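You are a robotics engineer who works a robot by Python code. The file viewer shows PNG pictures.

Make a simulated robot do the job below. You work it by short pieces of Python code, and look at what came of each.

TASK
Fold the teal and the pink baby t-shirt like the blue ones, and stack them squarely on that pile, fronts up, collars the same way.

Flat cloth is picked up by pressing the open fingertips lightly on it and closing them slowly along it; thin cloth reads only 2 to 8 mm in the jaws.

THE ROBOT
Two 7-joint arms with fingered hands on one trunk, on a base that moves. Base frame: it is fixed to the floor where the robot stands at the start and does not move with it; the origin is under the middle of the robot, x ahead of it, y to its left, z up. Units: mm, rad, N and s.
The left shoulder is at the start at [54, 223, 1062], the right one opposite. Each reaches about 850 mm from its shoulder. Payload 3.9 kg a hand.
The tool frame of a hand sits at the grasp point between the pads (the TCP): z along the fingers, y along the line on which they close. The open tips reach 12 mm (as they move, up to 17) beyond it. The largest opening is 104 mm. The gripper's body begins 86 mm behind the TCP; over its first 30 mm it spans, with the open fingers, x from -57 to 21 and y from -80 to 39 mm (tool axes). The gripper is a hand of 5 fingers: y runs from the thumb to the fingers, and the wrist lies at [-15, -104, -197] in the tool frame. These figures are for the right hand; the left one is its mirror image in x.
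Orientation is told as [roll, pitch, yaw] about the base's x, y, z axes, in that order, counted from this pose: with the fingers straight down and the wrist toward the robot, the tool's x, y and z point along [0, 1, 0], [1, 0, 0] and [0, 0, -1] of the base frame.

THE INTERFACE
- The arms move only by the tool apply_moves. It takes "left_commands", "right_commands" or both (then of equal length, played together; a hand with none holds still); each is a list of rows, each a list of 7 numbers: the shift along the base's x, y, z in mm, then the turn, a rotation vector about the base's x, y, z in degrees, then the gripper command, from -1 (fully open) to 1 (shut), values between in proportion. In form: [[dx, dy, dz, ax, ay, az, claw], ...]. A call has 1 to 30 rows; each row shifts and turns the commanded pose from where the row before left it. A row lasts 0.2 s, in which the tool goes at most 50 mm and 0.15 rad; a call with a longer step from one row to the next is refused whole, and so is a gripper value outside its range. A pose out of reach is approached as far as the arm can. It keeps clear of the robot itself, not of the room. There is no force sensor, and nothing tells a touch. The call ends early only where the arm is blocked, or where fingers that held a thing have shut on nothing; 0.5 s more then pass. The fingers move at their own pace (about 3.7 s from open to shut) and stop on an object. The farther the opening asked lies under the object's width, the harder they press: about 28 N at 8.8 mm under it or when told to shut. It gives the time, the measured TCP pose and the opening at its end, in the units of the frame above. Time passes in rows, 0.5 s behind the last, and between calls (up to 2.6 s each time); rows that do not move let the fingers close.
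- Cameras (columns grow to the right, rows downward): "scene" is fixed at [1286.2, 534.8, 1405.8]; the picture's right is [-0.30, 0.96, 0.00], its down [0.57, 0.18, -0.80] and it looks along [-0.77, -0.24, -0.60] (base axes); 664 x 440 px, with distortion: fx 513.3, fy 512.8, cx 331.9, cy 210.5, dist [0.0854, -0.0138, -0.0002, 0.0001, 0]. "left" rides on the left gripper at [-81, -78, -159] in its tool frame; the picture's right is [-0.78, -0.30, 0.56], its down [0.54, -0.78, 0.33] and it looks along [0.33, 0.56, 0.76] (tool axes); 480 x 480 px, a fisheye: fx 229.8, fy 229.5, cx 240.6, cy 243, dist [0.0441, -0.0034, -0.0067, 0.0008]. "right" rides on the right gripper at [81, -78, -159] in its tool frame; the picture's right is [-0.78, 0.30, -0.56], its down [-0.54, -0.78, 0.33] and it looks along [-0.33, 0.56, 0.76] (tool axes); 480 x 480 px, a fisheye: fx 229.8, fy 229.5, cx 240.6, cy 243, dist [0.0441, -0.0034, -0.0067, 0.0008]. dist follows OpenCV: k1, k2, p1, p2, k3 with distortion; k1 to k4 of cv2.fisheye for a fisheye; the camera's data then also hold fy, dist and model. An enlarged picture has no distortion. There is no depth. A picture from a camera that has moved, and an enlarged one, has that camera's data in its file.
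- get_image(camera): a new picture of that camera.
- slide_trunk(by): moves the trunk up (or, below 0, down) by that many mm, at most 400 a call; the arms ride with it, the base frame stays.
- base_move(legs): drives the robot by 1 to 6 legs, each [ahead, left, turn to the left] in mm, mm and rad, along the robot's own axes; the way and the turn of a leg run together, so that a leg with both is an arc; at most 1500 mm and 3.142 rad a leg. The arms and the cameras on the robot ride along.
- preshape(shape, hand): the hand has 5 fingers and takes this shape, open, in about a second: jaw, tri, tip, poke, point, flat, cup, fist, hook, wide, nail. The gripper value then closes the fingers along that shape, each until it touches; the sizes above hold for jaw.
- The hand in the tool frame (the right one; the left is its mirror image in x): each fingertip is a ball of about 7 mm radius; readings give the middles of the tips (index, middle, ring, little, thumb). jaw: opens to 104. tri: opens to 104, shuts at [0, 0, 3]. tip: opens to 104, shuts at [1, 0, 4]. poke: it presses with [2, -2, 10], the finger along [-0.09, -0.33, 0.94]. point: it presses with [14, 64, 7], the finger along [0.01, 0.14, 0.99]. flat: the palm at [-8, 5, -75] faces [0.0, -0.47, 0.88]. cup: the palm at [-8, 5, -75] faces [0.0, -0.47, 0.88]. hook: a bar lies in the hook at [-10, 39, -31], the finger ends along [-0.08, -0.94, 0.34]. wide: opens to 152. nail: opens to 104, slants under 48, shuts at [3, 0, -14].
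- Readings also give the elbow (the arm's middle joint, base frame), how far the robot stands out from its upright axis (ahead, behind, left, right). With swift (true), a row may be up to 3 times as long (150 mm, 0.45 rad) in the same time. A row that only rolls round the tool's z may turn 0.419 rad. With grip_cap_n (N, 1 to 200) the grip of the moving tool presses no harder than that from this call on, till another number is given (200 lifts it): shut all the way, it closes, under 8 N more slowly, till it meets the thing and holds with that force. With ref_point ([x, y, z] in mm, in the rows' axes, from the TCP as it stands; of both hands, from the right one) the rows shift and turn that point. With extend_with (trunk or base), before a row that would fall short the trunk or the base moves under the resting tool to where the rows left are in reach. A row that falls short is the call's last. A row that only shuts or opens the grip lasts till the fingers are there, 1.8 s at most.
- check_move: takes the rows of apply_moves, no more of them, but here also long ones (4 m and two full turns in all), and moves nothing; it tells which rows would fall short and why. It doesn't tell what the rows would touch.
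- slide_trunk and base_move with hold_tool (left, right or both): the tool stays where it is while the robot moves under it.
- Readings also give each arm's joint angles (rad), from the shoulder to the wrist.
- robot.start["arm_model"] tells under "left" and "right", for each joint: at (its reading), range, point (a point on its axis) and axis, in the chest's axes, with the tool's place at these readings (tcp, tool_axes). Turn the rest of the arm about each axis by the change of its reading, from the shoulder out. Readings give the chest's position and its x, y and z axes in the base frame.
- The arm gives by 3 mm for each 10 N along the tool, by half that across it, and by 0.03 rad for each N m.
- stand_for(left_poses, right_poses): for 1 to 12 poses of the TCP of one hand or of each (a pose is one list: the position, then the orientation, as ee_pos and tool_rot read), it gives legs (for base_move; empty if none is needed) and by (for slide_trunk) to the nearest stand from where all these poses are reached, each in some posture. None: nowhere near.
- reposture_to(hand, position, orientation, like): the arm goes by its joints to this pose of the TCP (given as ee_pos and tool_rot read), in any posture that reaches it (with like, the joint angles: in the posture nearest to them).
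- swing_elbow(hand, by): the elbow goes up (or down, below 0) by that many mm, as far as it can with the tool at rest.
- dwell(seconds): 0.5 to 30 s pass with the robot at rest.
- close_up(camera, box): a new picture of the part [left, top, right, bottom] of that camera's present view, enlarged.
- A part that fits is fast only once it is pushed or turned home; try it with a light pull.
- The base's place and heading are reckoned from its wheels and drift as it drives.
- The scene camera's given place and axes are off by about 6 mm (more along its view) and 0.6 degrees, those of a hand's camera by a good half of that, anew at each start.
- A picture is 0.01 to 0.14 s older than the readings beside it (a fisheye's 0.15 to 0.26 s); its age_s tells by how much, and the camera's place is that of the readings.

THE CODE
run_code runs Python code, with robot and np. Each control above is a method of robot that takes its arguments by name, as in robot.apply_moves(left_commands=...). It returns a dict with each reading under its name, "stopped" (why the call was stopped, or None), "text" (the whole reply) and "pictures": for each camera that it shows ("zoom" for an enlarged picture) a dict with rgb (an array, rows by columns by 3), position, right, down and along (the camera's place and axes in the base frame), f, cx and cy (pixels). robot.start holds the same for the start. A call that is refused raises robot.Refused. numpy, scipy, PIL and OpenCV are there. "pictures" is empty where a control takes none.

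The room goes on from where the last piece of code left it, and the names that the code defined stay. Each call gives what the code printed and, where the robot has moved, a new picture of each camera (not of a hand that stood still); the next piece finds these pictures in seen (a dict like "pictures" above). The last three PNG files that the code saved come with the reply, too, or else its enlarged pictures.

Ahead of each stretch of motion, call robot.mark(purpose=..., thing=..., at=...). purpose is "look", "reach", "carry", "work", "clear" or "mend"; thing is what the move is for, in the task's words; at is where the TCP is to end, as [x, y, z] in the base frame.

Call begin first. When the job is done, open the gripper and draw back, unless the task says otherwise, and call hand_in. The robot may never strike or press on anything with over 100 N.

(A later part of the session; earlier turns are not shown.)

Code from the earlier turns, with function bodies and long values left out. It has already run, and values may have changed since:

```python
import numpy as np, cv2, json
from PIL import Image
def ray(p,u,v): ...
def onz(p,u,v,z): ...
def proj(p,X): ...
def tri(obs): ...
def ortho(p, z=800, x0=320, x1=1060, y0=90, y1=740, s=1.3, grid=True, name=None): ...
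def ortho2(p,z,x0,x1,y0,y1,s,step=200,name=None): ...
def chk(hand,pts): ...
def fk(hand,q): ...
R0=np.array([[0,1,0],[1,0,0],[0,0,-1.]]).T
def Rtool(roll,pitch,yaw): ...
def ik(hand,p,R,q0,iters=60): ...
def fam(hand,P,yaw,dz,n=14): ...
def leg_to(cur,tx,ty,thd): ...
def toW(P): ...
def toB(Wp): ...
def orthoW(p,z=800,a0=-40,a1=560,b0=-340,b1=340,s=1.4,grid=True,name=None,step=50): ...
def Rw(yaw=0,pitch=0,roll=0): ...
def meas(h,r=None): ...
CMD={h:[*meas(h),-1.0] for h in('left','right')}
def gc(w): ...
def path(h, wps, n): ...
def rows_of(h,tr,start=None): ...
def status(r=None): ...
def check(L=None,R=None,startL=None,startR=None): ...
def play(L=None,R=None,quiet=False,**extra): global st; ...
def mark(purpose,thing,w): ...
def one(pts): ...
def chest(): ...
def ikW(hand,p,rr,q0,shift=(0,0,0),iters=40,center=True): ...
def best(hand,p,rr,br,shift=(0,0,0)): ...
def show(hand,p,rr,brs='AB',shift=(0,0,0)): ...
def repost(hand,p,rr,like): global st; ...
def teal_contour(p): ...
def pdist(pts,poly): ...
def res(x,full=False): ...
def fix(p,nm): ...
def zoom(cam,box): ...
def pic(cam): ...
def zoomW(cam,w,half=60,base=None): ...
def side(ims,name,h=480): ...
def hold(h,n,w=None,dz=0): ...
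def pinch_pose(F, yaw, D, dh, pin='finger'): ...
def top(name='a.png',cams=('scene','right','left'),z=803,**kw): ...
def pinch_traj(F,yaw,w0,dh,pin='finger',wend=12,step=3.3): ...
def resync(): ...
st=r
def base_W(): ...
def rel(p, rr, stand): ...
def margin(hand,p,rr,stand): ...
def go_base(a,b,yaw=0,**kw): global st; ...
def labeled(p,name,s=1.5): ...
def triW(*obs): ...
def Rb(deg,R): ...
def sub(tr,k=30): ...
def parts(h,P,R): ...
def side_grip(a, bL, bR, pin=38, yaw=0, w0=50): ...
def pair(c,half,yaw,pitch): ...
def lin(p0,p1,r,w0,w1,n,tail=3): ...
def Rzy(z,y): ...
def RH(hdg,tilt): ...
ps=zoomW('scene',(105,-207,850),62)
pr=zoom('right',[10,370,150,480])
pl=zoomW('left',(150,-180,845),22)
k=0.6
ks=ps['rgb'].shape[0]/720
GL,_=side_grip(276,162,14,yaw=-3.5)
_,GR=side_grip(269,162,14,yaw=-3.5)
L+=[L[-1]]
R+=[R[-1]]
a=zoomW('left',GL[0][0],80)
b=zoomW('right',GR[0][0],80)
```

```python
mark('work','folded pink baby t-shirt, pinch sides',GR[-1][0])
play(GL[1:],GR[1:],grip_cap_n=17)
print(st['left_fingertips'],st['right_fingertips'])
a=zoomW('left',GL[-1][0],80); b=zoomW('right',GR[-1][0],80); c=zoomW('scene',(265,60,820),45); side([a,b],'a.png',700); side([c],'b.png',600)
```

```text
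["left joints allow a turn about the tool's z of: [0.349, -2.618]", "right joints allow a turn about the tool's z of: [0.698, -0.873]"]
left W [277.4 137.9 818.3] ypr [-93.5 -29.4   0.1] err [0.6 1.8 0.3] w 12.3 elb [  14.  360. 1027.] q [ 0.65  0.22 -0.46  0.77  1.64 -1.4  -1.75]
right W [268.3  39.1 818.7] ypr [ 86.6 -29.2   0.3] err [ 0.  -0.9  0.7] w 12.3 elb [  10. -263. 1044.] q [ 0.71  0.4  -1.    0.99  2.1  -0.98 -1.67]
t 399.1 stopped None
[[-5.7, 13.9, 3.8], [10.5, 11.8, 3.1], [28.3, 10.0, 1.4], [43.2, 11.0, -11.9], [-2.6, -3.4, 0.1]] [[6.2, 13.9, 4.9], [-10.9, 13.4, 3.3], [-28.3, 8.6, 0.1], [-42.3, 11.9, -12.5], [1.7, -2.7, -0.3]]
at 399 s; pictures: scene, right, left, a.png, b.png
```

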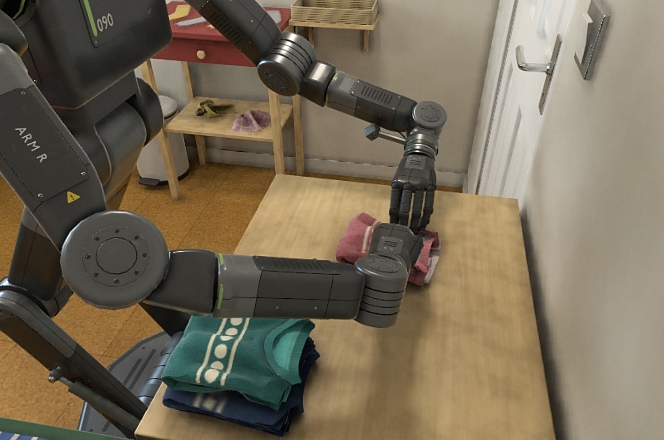

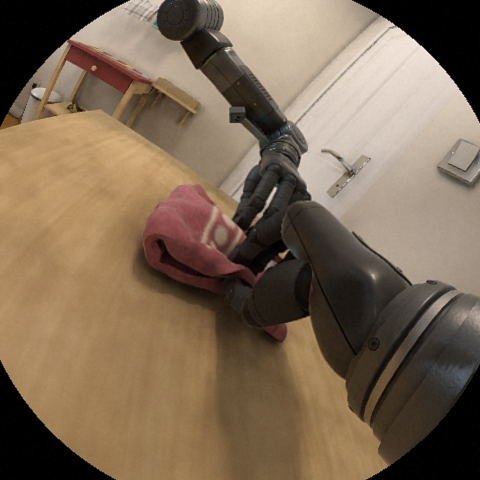

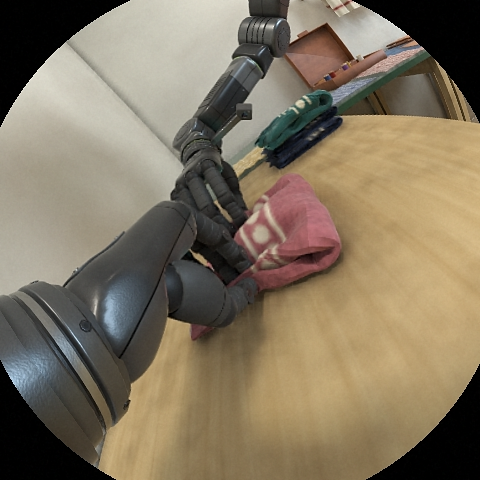

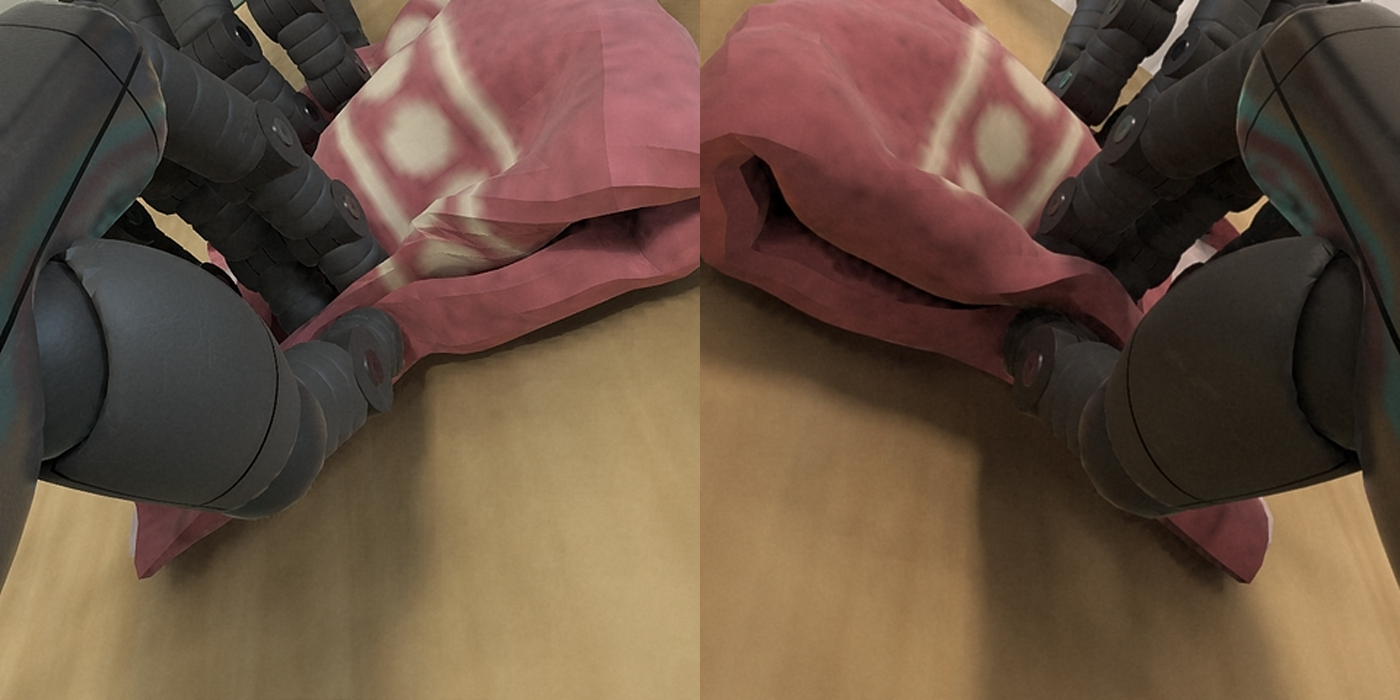

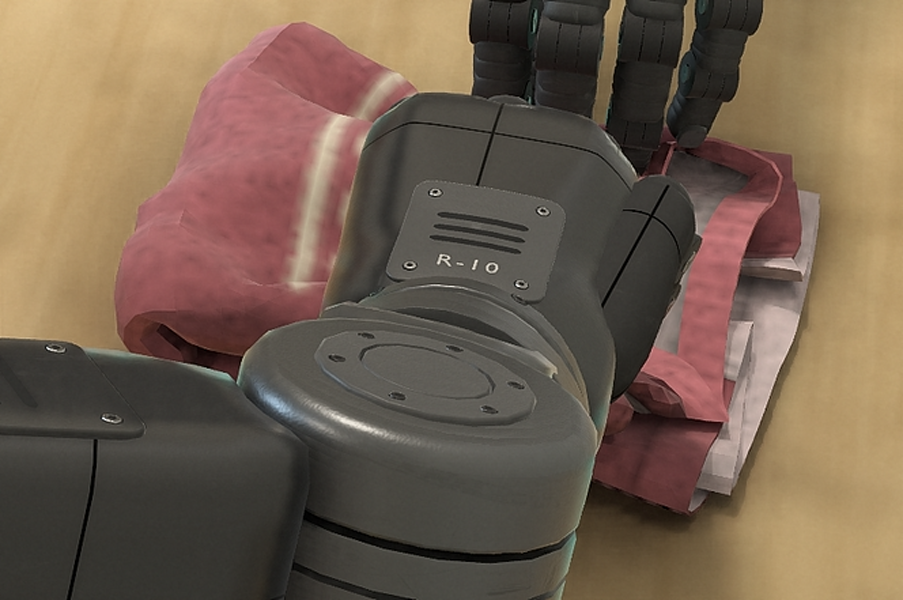

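```python
c0=np.array([272.5,88,0])
mark('carry','folded pink baby t-shirt',(113,-250,885))
(pL,rL),(pR,rR)=pair((272.5,88,850),49,-4.5,-35)
L=path('left',[(1,pL,rL,None)],6); R=path('right',[(1,pR,rR,None)],6)
play(L,R)
print(st['left_fingertips'],st['right_fingertips'])
a=zoomW('left',pL,90); b=zoomW('right',pR,90); c=zoomW('scene',(265,60,830),50); side([a,b],'a.png',700); side([c],'b.png',600)
```

```text
["left joints allow a turn about the tool's z of: [0.524, -3.491]", "right joints allow a turn about the tool's z of: [0.698, -1.571]"]
left W [277.6 138.9 849.9] ypr [-94.8 -34.9   0.3] err [ 1.2  2.  -0.1] w 9.3 elb [  14.  364. 1028.] q [ 0.66  0.24 -0.42  0.8   1.7  -1.47 -1.74]
right W [268.7  38.3 849.8] ypr [ 85.5 -34.8   0.2] err [ 0.1 -0.8 -0.2] w 7.8 elb [   3. -277. 1044.] q [ 0.69  0.45 -0.96  1.07  2.19 -0.98 -1.68]
t 401.1 stopped None
[[-5.7, 13.9, 3.8], [10.7, 13.3, 4.1], [27.5, 8.0, 1.4], [42.0, 8.9, -11.9], [-2.1, -1.8, 0.2]] [[4.7, 13.3, 4.8], [-11.6, 12.3, 4.3], [-27.4, 6.7, 1.4], [-43.4, 7.8, -12.0], [1.4, -4.2, -0.3]]
at 401 s; pictures: scene, right, left, a.png, b.png
```

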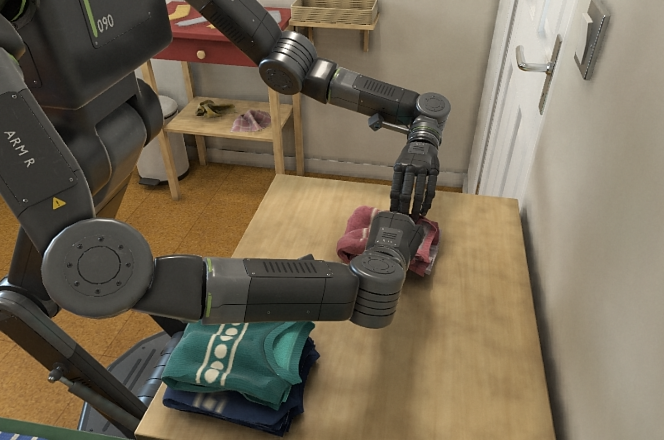

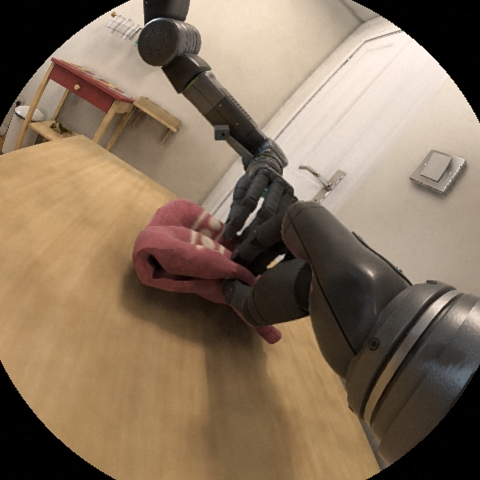

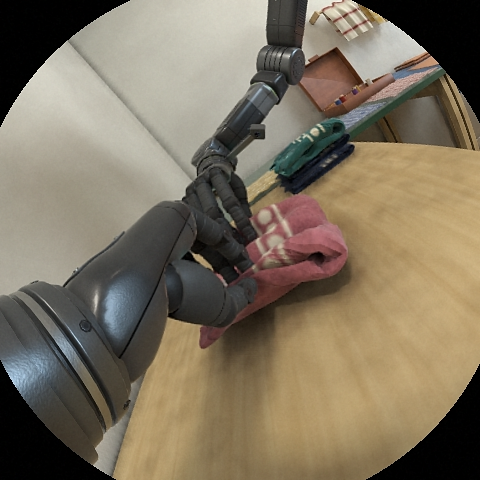

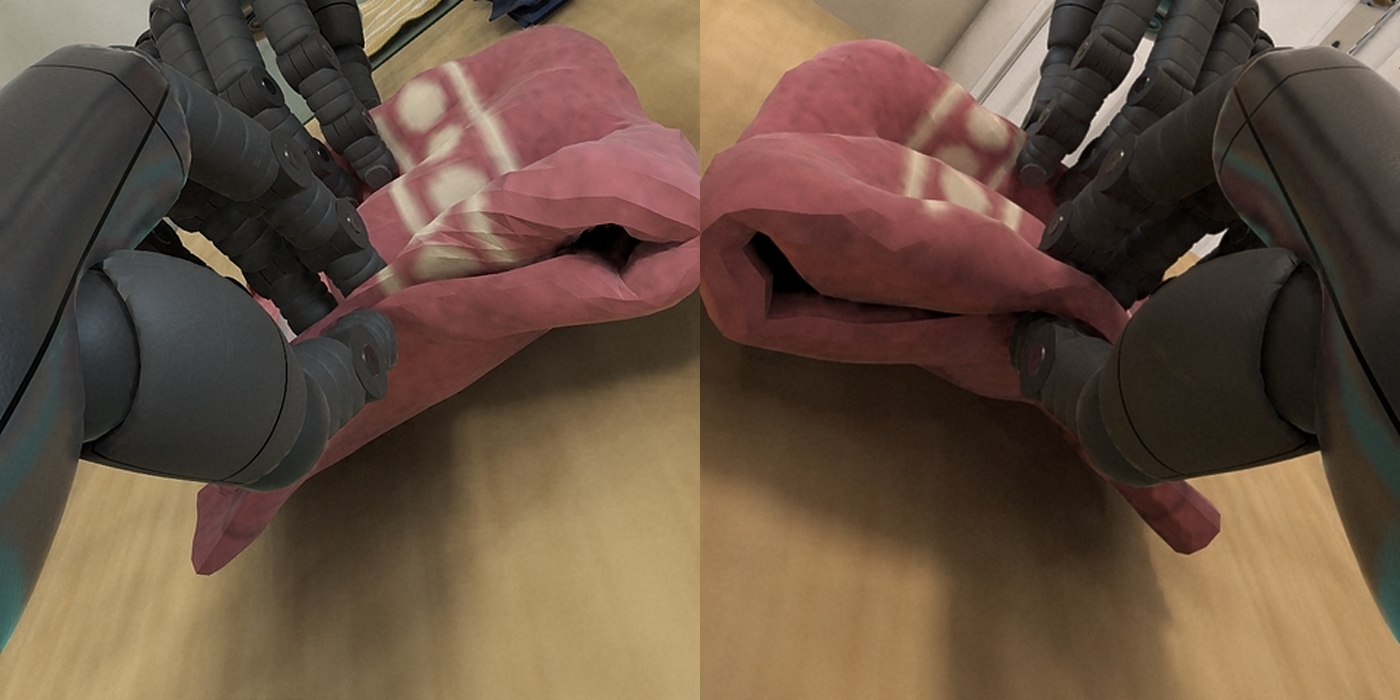

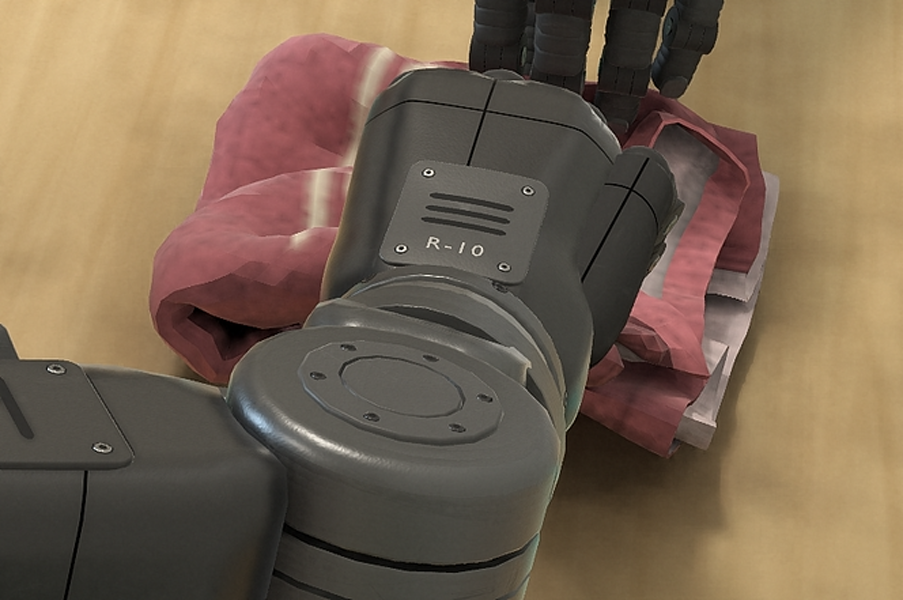

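```python
wp=[(0.2,(268,80,902),-4),(0.5,(198,-18,938),-1),(0.8,(130,-155,938),1),(1,(113,-200,922),1)]
L=path('left',[(t,*pair(c,49.5,y,-35)[0],None) for t,c,y in wp],20); R=path('right',[(t,*pair(c,49.5,y,-35)[1],None) for t,c,y in wp],20)
if check(L,R): play(L,R)
a=zoomW('left',(105,-180,880),130); b=zoomW('right',(105,-220,880),130); c=zoomW('scene',(105,-200,870),70); side([a,b],'a.png',800); side([c],'b.png',600)
```

```text
['every row is in reach']
["left joints allow a turn about the tool's z of: [2.967, -0.524]", "right joints allow a turn about the tool's z of: [1.396, -1.571]"]
left W [ 113.2 -148.6  921.9] ypr [-88.8 -35.   -0.2] err [ 1.1  1.9 -0.1] w 9.3 elb [-57. 291. 974.] q [ 0.4   0.03 -0.9   1.58  1.2  -0.81 -0.88]
right W [ 114.5 -250.6  922.1] ypr [ 91.  -35.    0.2] err [ 0.7 -1.1  0.1] w 7.6 elb [-143. -449. 1149.] q [ 0.32  1.19 -0.71  1.4   2.55 -1.4  -1.93]
t 406.5 stopped None
at 407 s; pictures: scene, right, left, a.png, b.png
```

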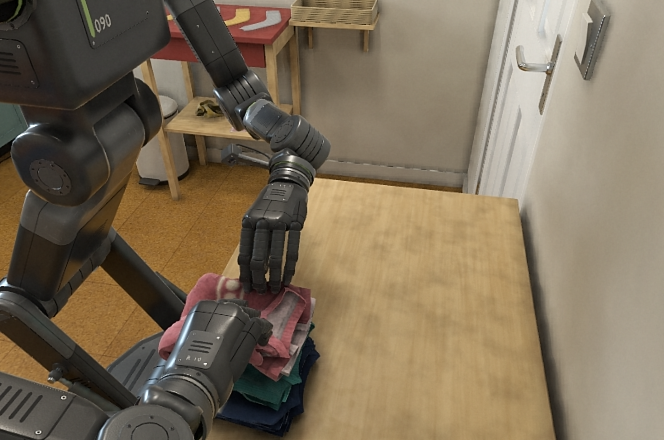

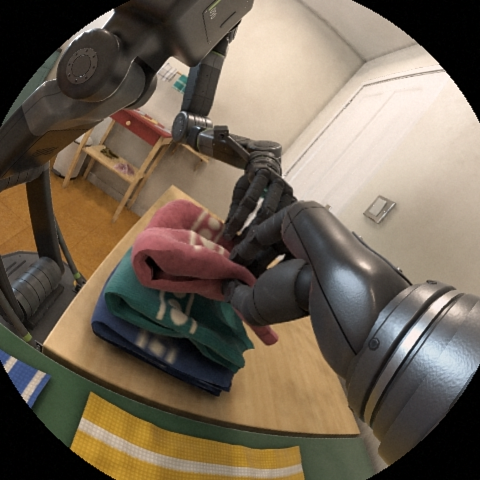

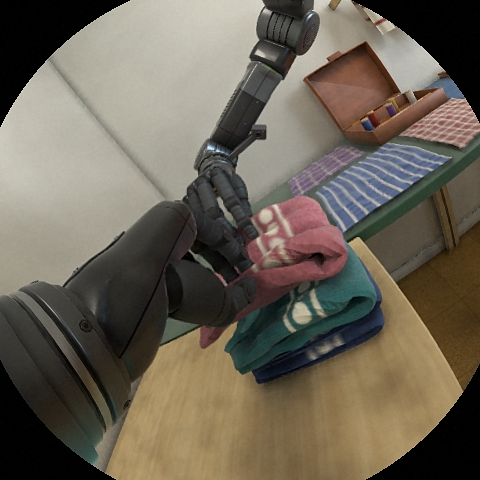

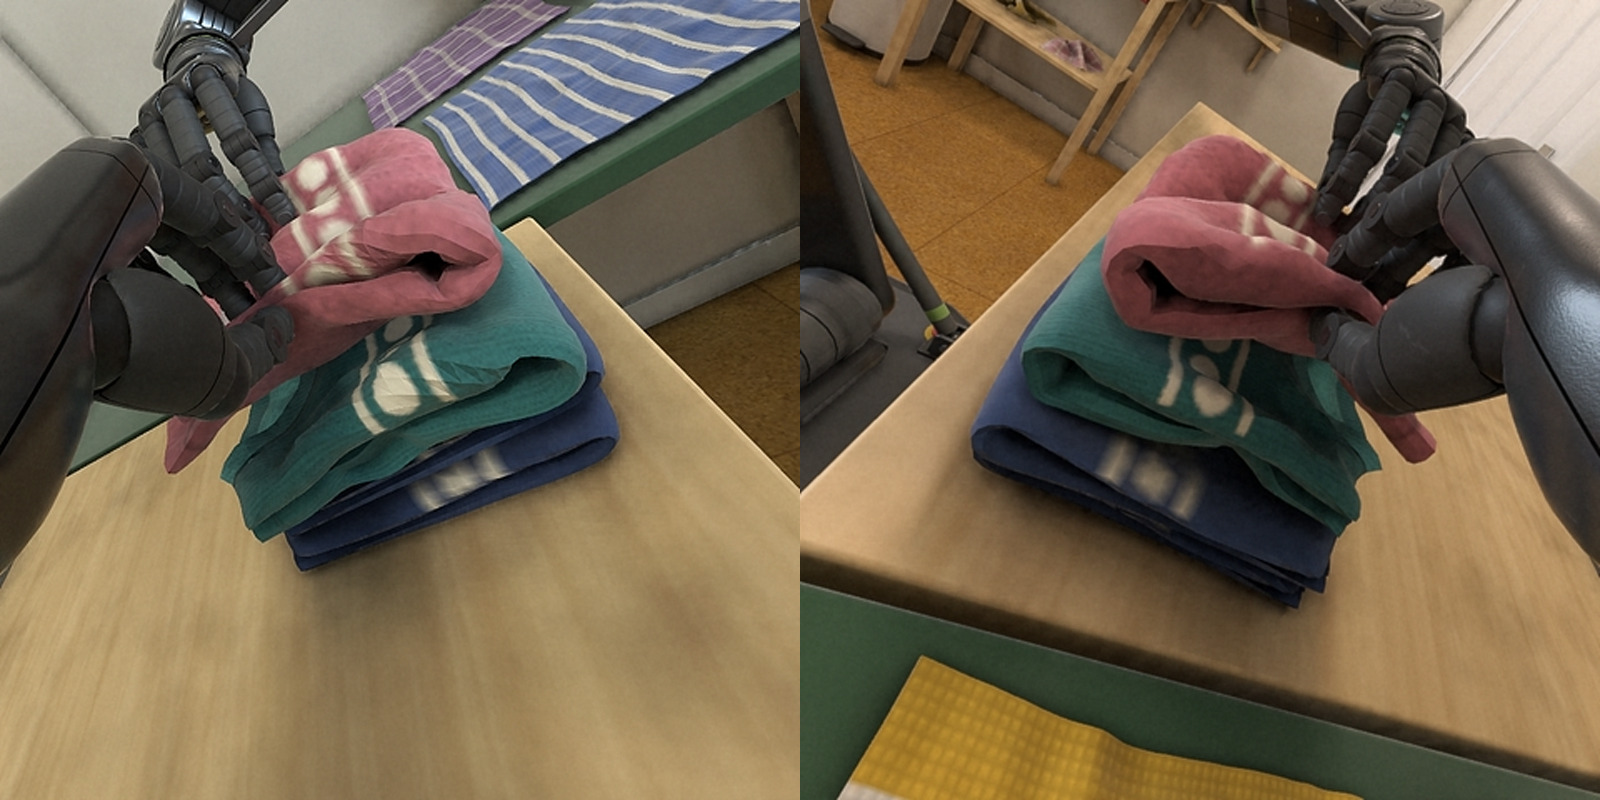

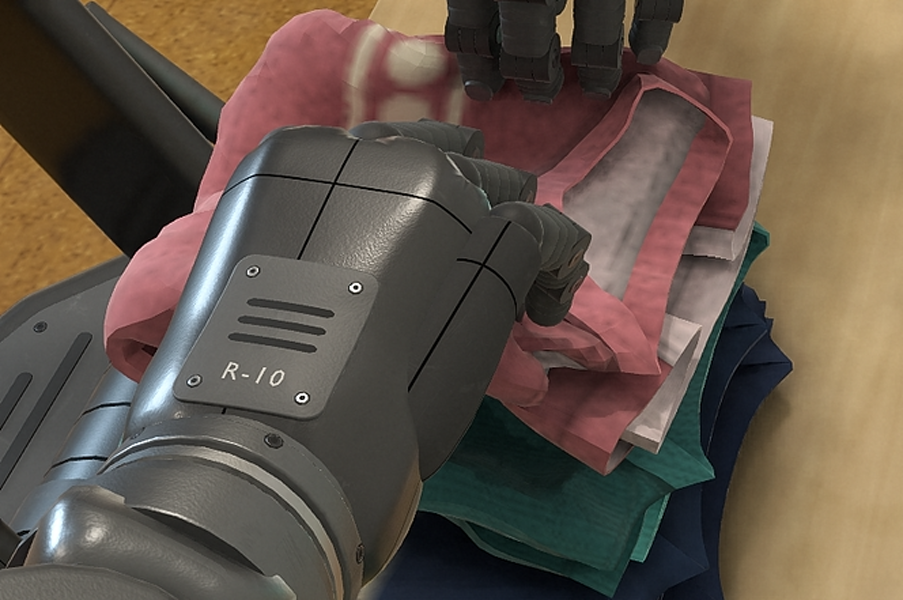

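```python
wp=[(0.3,(113,-204,885),49.5,-35,None),(0.36,(113,-204,883),50.5,-35,None),(0.6,(113,-204,888),54,-35,30),(0.8,(113,-204,895),90,-33,40),(1,(113,-204,940),116,-26,44)]
L=path('left',[(t,*pair(c,hf,1,p)[0],w) for t,c,hf,p,w in wp],24); R=path('right',[(t,*pair(c,hf,1,p)[1],w) for t,c,hf,p,w in wp],24)
if check(L,R):
    mark('carry','folded pink baby t-shirt',(114,-254,883)); play(L[:9],R[:9],quiet=True)
    mark('clear','folded pink baby t-shirt',R[-1][0]); play(L[9:],R[9:])
a=zoomW('left',(105,-200,860),90); b=zoomW('right',(105,-210,860),90); c=zoomW('scene',(105,-200,870),70); side([a,b],'a.png',800); side([c],'b.png',600)
```

```text
['every row is in reach']
["left joints allow a turn about the tool's z of: [2.793, -0.524]", "right joints allow a turn about the tool's z of: [1.571, -1.396]"]
["left joints allow a turn about the tool's z of: [3.142, -0.873]", "right joints allow a turn about the tool's z of: [0.698, -1.571]"]
left W [111.9 -86.2 940.3] ypr [-88.6 -26.   -0.1] err [0.9 1.8 0.3] w 43.3 elb [-42. 335. 984.] q [ 0.45  0.17 -0.89  1.79  1.08 -0.98 -0.63]
right W [ 115.2 -320.9  940. ] ypr [ 91.2 -26.1   0. ] err [ 0.1 -0.9 -0. ] w 42.8 elb [-147. -461. 1181.] q [ 0.38  1.29 -0.7   1.33  2.48 -1.48 -1.92]
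t 413.2 stopped None
at 413 s; pictures: scene, right, left, a.png, b.png
```

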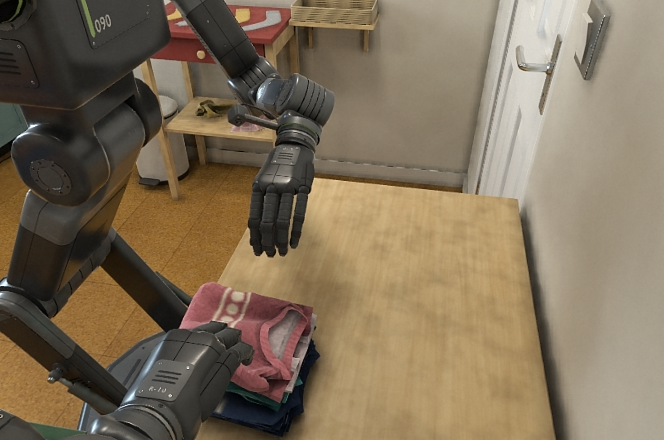

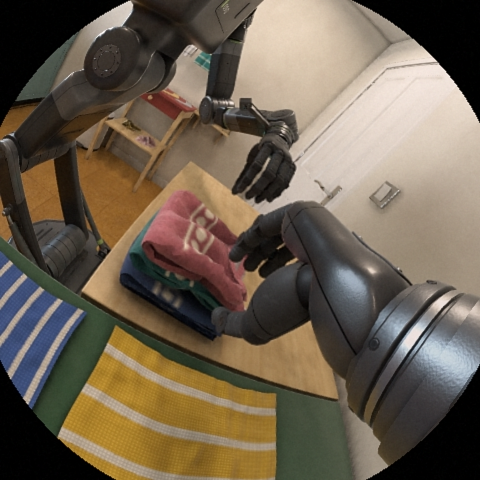

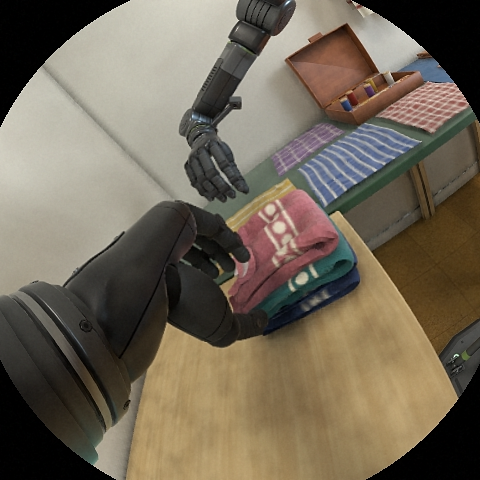

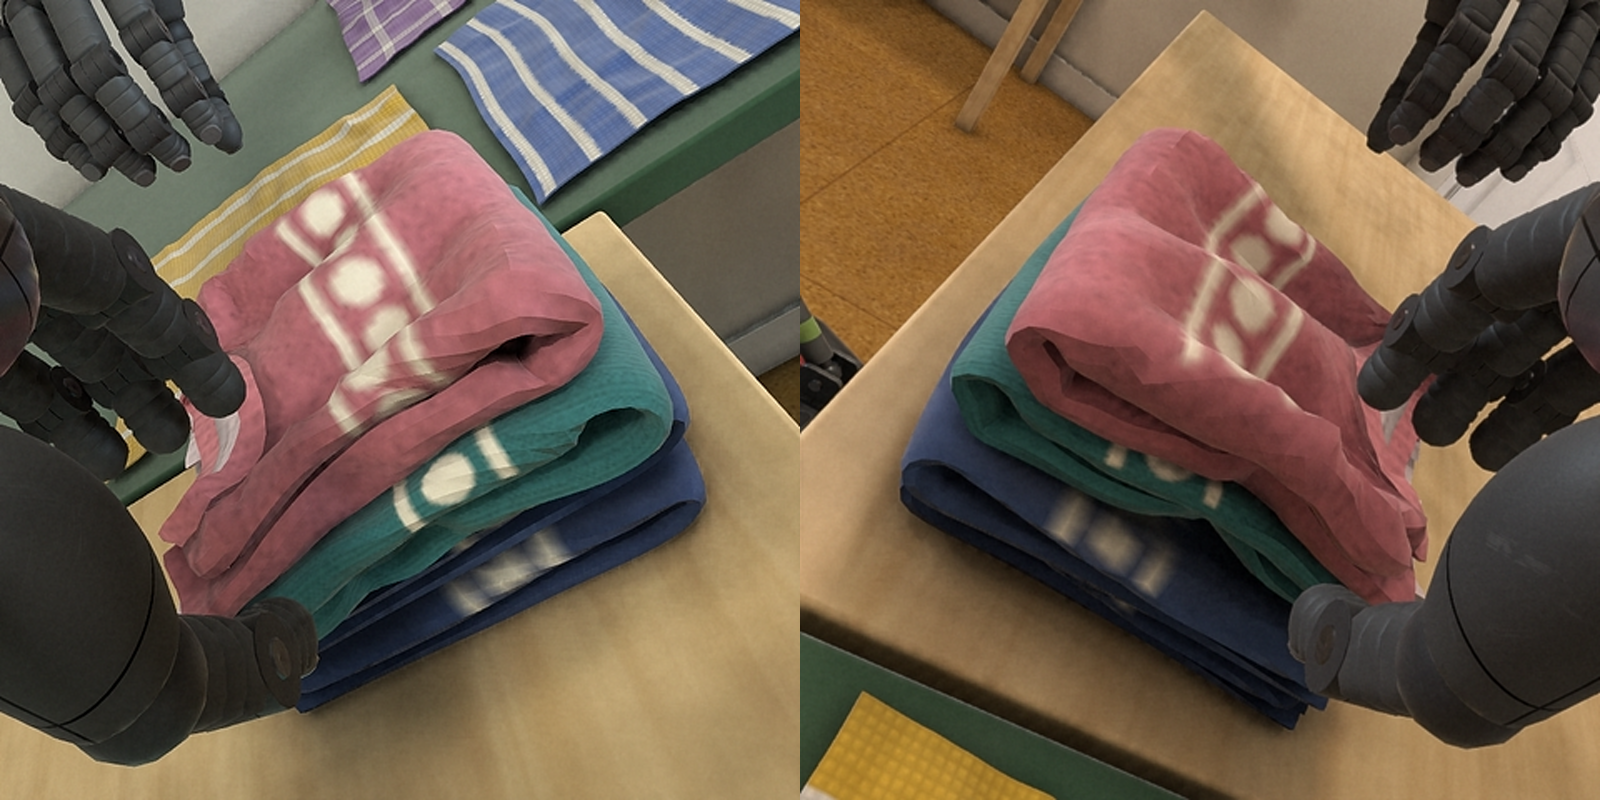

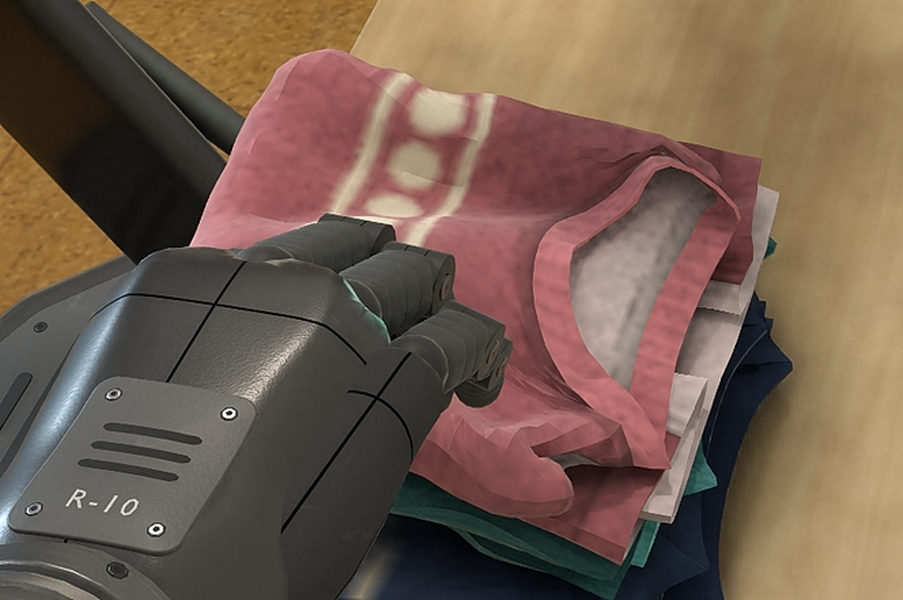

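```python
k=0.6; kc=c['rgb'].shape[0]/600
print('near stripe R end',triW((a,348*k,173*k),(b,388*k,358*k)))
print('far stripe R end',triW((a,277*k,226*k),(b,462*k,378*k)))
print('near stripe L',triW((b,458*k,183*k),(c,402*kc,73*kc)))
print('far stripe L',triW((b,510*k,238*k),(c,487*kc,95*kc)))
print('hem R corner',triW((b,600*k,600*k),(c,624*kc,565*kc)))
print('collar R',triW((b,625*k,523*k),(c,670*kc,467*kc)))
print('hem L corner',triW((a,180*k,613*k),(c,762*kc,159*kc)))
print('fold L top',triW((a,585*k,320*k),(c,310*kc,57*kc)))
print('fold R top',triW((a,440*k,135*k),(b,235*k,325*k)))
ims=[orthoW(p,890,-10,220,-310,-100,2.8,step=20) for p in (a,b,c)]
Image.fromarray(np.hstack(ims)).save('t.png')
```

```text
near stripe R end (array([  72.5, -268.6,  901.9]), [0.1, 0.1])
far stripe R end (array([ 100. , -257.2,  904.1]), [5.4, 5.4])
near stripe L (array([  70.5, -139.4,  898.9]), [1.5, 1.5])
far stripe L (array([  99.6, -141.1,  894.8]), [3.1, 3.1])
hem R corner (array([ 178.5, -269.3,  864.8]), [0.2, 0.2])
collar R (array([ 182.9, -239.4,  871.8]), [2.4, 2.4])
hem L corner (array([ 181.5, -129.2,  873.9]), [1.8, 1.8])
fold L top (array([  32. , -131.6,  892.6]), [2.2, 2.2])
fold R top (array([  35.8, -275.1,  889.3]), [0.7, 0.7])
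at 413 s; pictures: t.png
```

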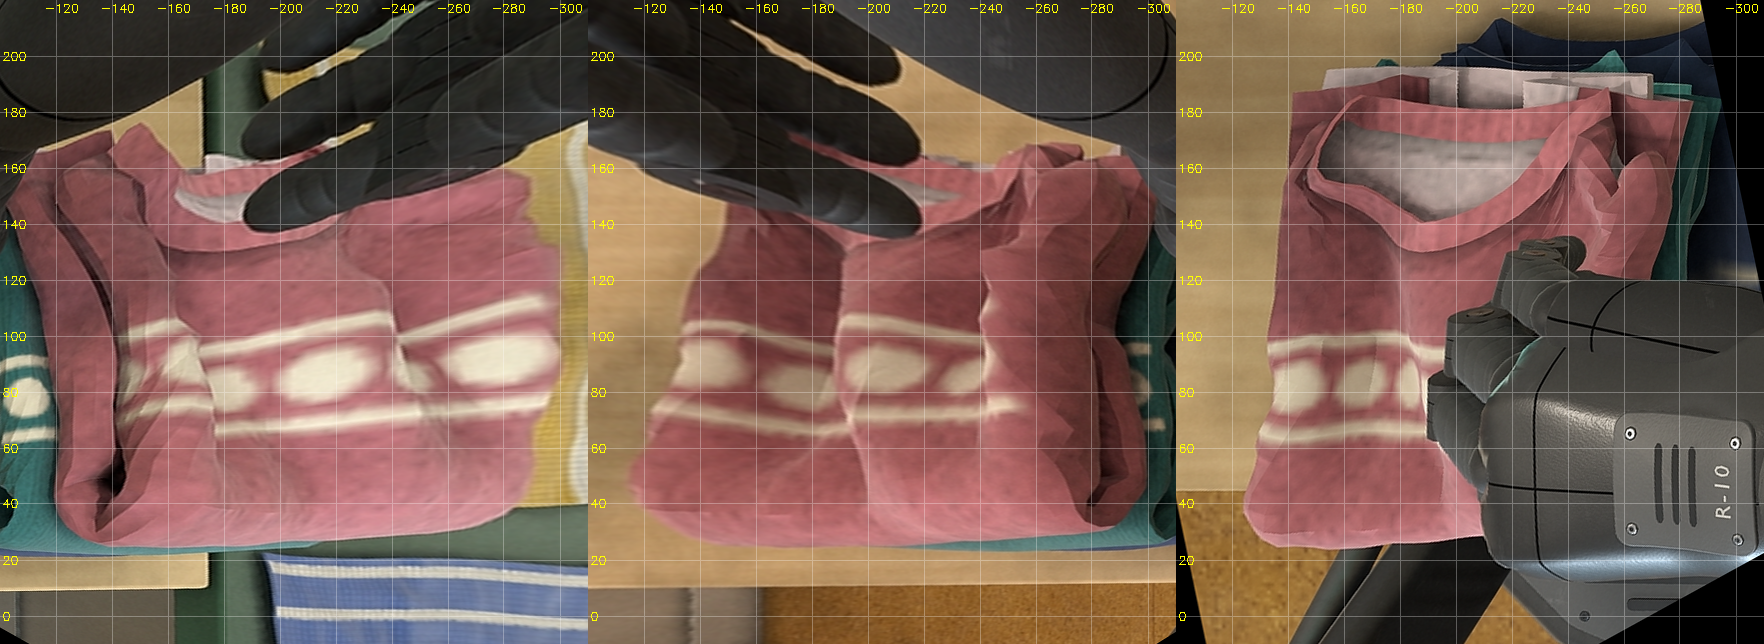

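```python
mark('work','pile of baby t-shirts, pat flat',(50,-196,800))
r=robot.preshape(shape='flat',hand='left'); st=r; CMD['left'][2]=-1.0
print(st['left_fingertips'],st['left_gripper_width'],st['left_shape'])
Rf=Rw(-90,-28.1)
def palm2tcp(p,Rr): return np.array(p,float)-Rr.apply(R0@np.array([8,5,-75.]))
T=palm2tcp((60,-165,868),Rf); print(T,parts('left',T,Rf))
tips=[T+Rf.apply(R0@np.array(t)) for t in st['left_fingertips']]; print(np.round(tips))
```

```text
[[-11.2, 94.3, -21.7], [11.1, 102.0, -14.8], [31.8, 89.7, -17.2], [53.4, 68.9, -29.3], [-47.6, 53.3, -45.9]] 96.0 flat
[  52.         -195.91525676  799.48542564] {'cam': array([-29., -52., 903.]), 'wrist': array([ 67., -11., 924.]), 'thumbbase': array([ 42., -78., 850.]), 'side': array([ 109., -154.,  879.])}
[[  41. -269.  863.]
 [  63. -279.  861.]
 [  84. -267.  857.]
 [ 105. -243.  858.]
 [   4. -221.  865.]]
at 414 s; pictures: scene, left
```

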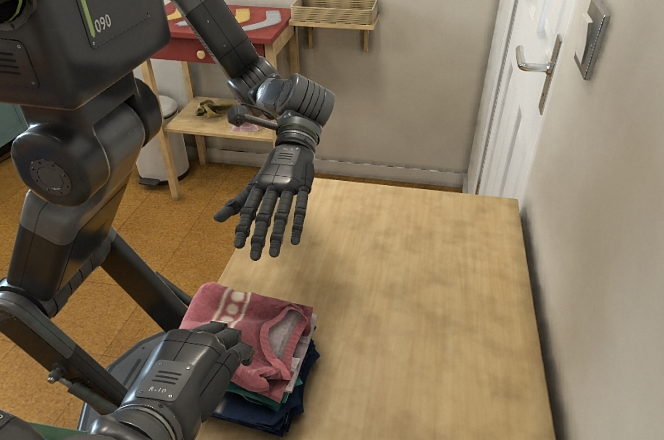

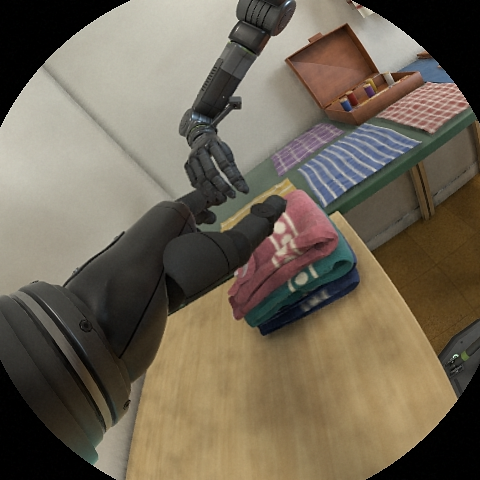

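```python
Rf=Rw(-90,-33)
T=palm2tcp((75,-168,874),Rf); print(T,parts('left',T,Rf))
print(np.round([T+Rf.apply(R0@np.array(t)) for t in st['left_fingertips']]))
L=path('left',[(0.45,T+[2,8,72],Rf,None),(0.68,T+[0,0,32],Rf,None),(1,T,Rf,None)],13); L+=[L[-1]]*2
R=path('right',[(0.5,(95,-385,985),(80,-20),60),(1,(70,-420,1010),(70,-15),80)],10); R+=[R[-1]]*5
if check(L,R): play(L,R)
b=zoomW('right',(105,-210,850),70); c=zoomW('scene',(105,-200,860),70); a=zoomW('left',(85,-180,850),110); side([a,b],'a.png',700); side([c],'b.png',600)
```

```text
[  67.         -204.65457479  808.37651223] {'cam': array([-14., -53., 899.]), 'wrist': array([ 82., -10., 917.]), 'thumbbase': array([ 57., -83., 849.]), 'side': array([ 124., -156.,  884.])}
[[  56. -272.  878.]
 [  78. -282.  876.]
 [  99. -271.  872.]
 [ 120. -246.  870.]
 [  19. -224.  876.]]
['every row is in reach']
["left joints allow a turn about the tool's z of: [1.047, 0.0]", "right joints allow a turn about the tool's z of: [2.094, -1.745]"]
left W [  67.5 -202.7  808.9] ypr [-90.  -32.8   0. ] err [0.5 1.9 0.5] w 0.0 elb [-29. 267. 990.] q [ 0.52 -0.03 -1.34  1.21  1.58 -0.39 -1.16]
right W [  69.5 -421.1 1009.8] ypr [ 70.1 -15.1   0. ] err [-0.5 -1.1 -0.2] w 80.0 elb [-211. -473. 1330.] q [ 0.38  1.8  -0.98  1.52  2.86 -1.2  -2.  ]
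t 417.2 stopped None
at 419 s; pictures: scene, right, left, a.png, b.png
```

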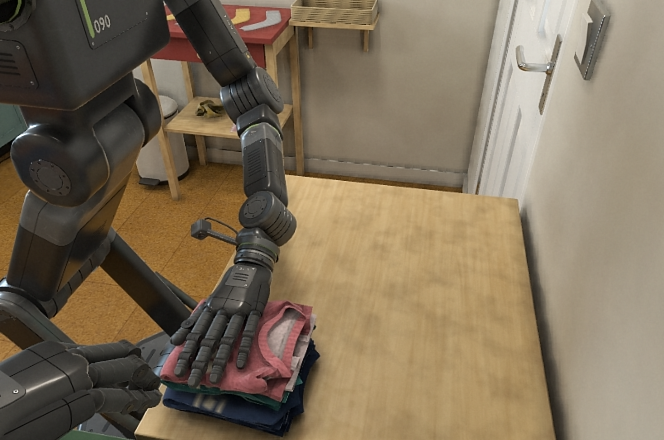

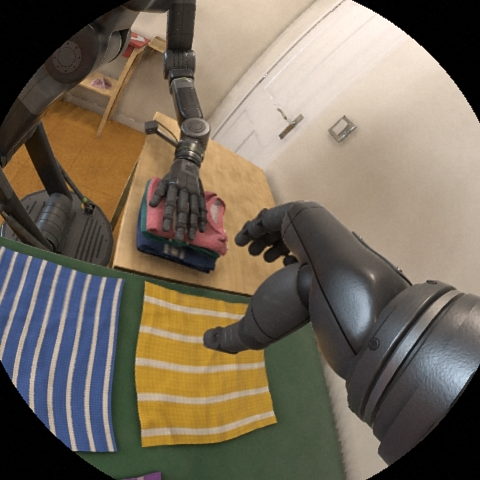

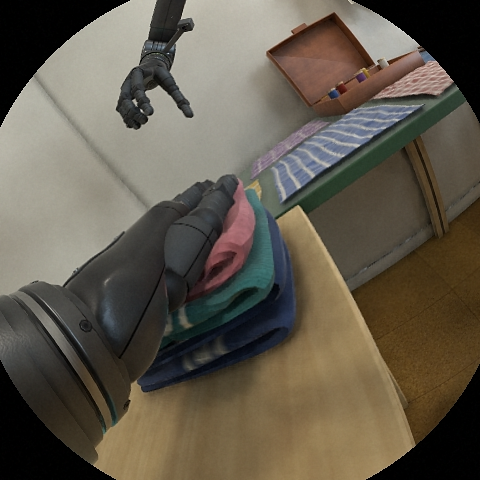

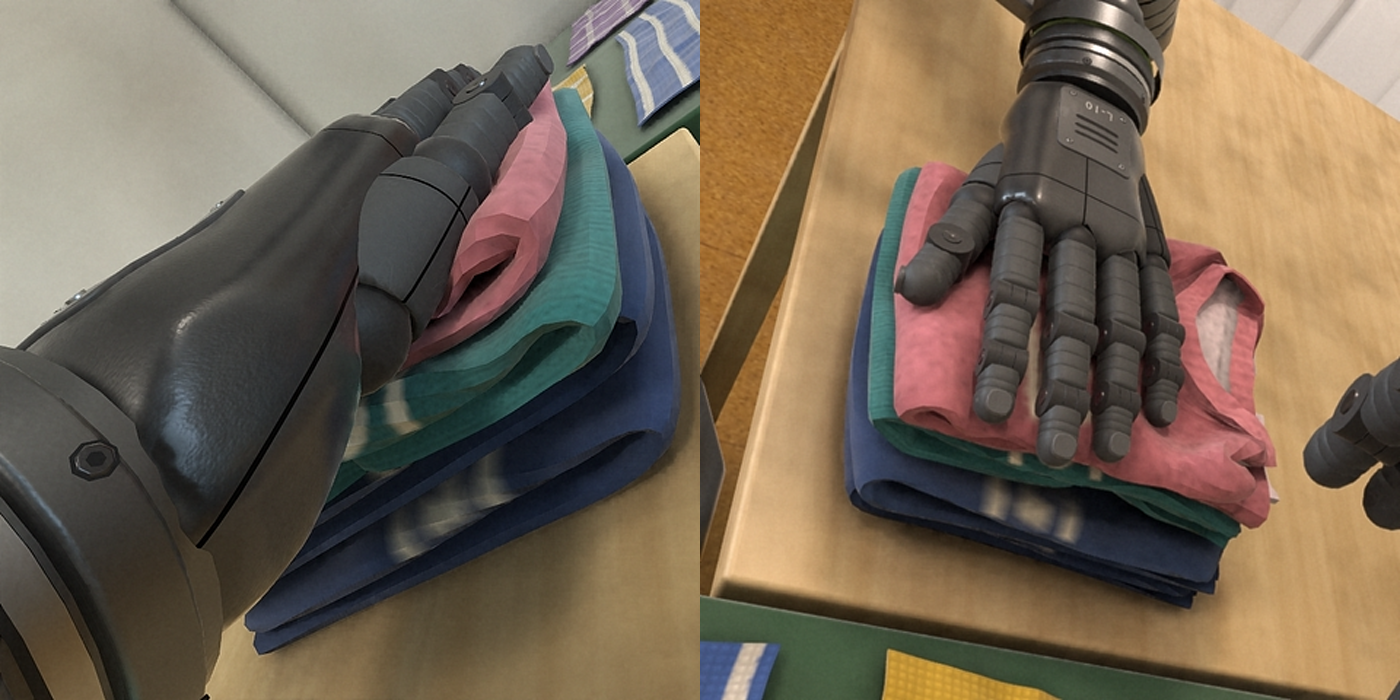

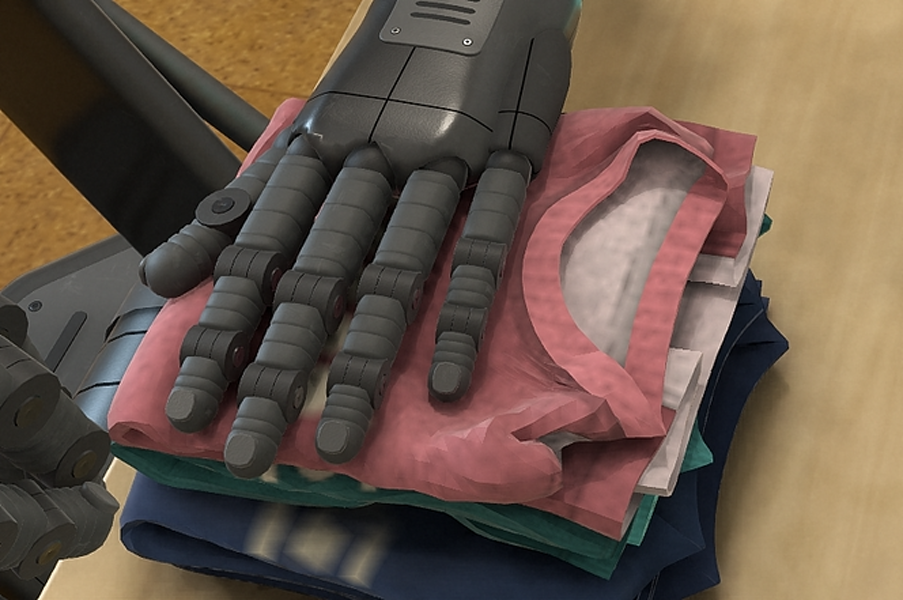

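```python
L=path('left',[(1,T+[0,0,-6],Rf,None)],3); L+=[L[-1]]*2
play(L)
mark('clear','pile of baby t-shirts',(70,-20,980))
L=path('left',[(0.3,T+[0,0,36],Rf,None),(0.55,T+[0,20,100],Rw(-88,-30),None),(1,(70,-10,985),Rw(-72,-18),None)],14)
if check(L): play(L)
b=zoomW('right',(105,-210,850),55); c=zoomW('scene',(105,-200,860),70); a=zoomW('left',(105,-200,860),60); side([a,b],'a.png',800); side([c],'b.png',700)
```

```text
["left joints allow a turn about the tool's z of: [0.873, 0.0]"]
left W [  67.5 -202.6  804.6] ypr [-90.  -32.9  -0.1] err [0.5 2.  2.2] w 0.0 elb [-20. 268. 996.] q [ 0.56 -0.02 -1.41  1.19  1.69 -0.34 -1.22]
right W [  69.4 -421.2 1010.1] ypr [ 70.1 -15.1  -0.1] err [-0.6 -1.2  0.1] w 80.0 elb [-211. -473. 1330.] q [ 0.38  1.8  -0.98  1.52  2.86 -1.2  -2.  ]
t 423.8 stopped None
['every row is in reach']
["left joints allow a turn about the tool's z of: [4.189, -1.396]"]
left W [ 69.9  -7.3 985.3] ypr [-72.  -18.3   0.3] err [-0.1  2.7  0.3] w 96.0 elb [ -19.  429. 1029.] q [ 0.61  0.48 -1.12  2.28  0.66 -1.04  0.19]
right W [  69.5 -421.1 1010. ] ypr [ 70.1 -15.1   0. ] err [-0.5 -1.1  0. ] w 80.0 elb [-211. -473. 1330.] q [ 0.38  1.8  -0.98  1.51  2.87 -1.2  -2.  ]
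t 427.7 stopped None
at 428 s; pictures: scene, left, a.png, b.png
```

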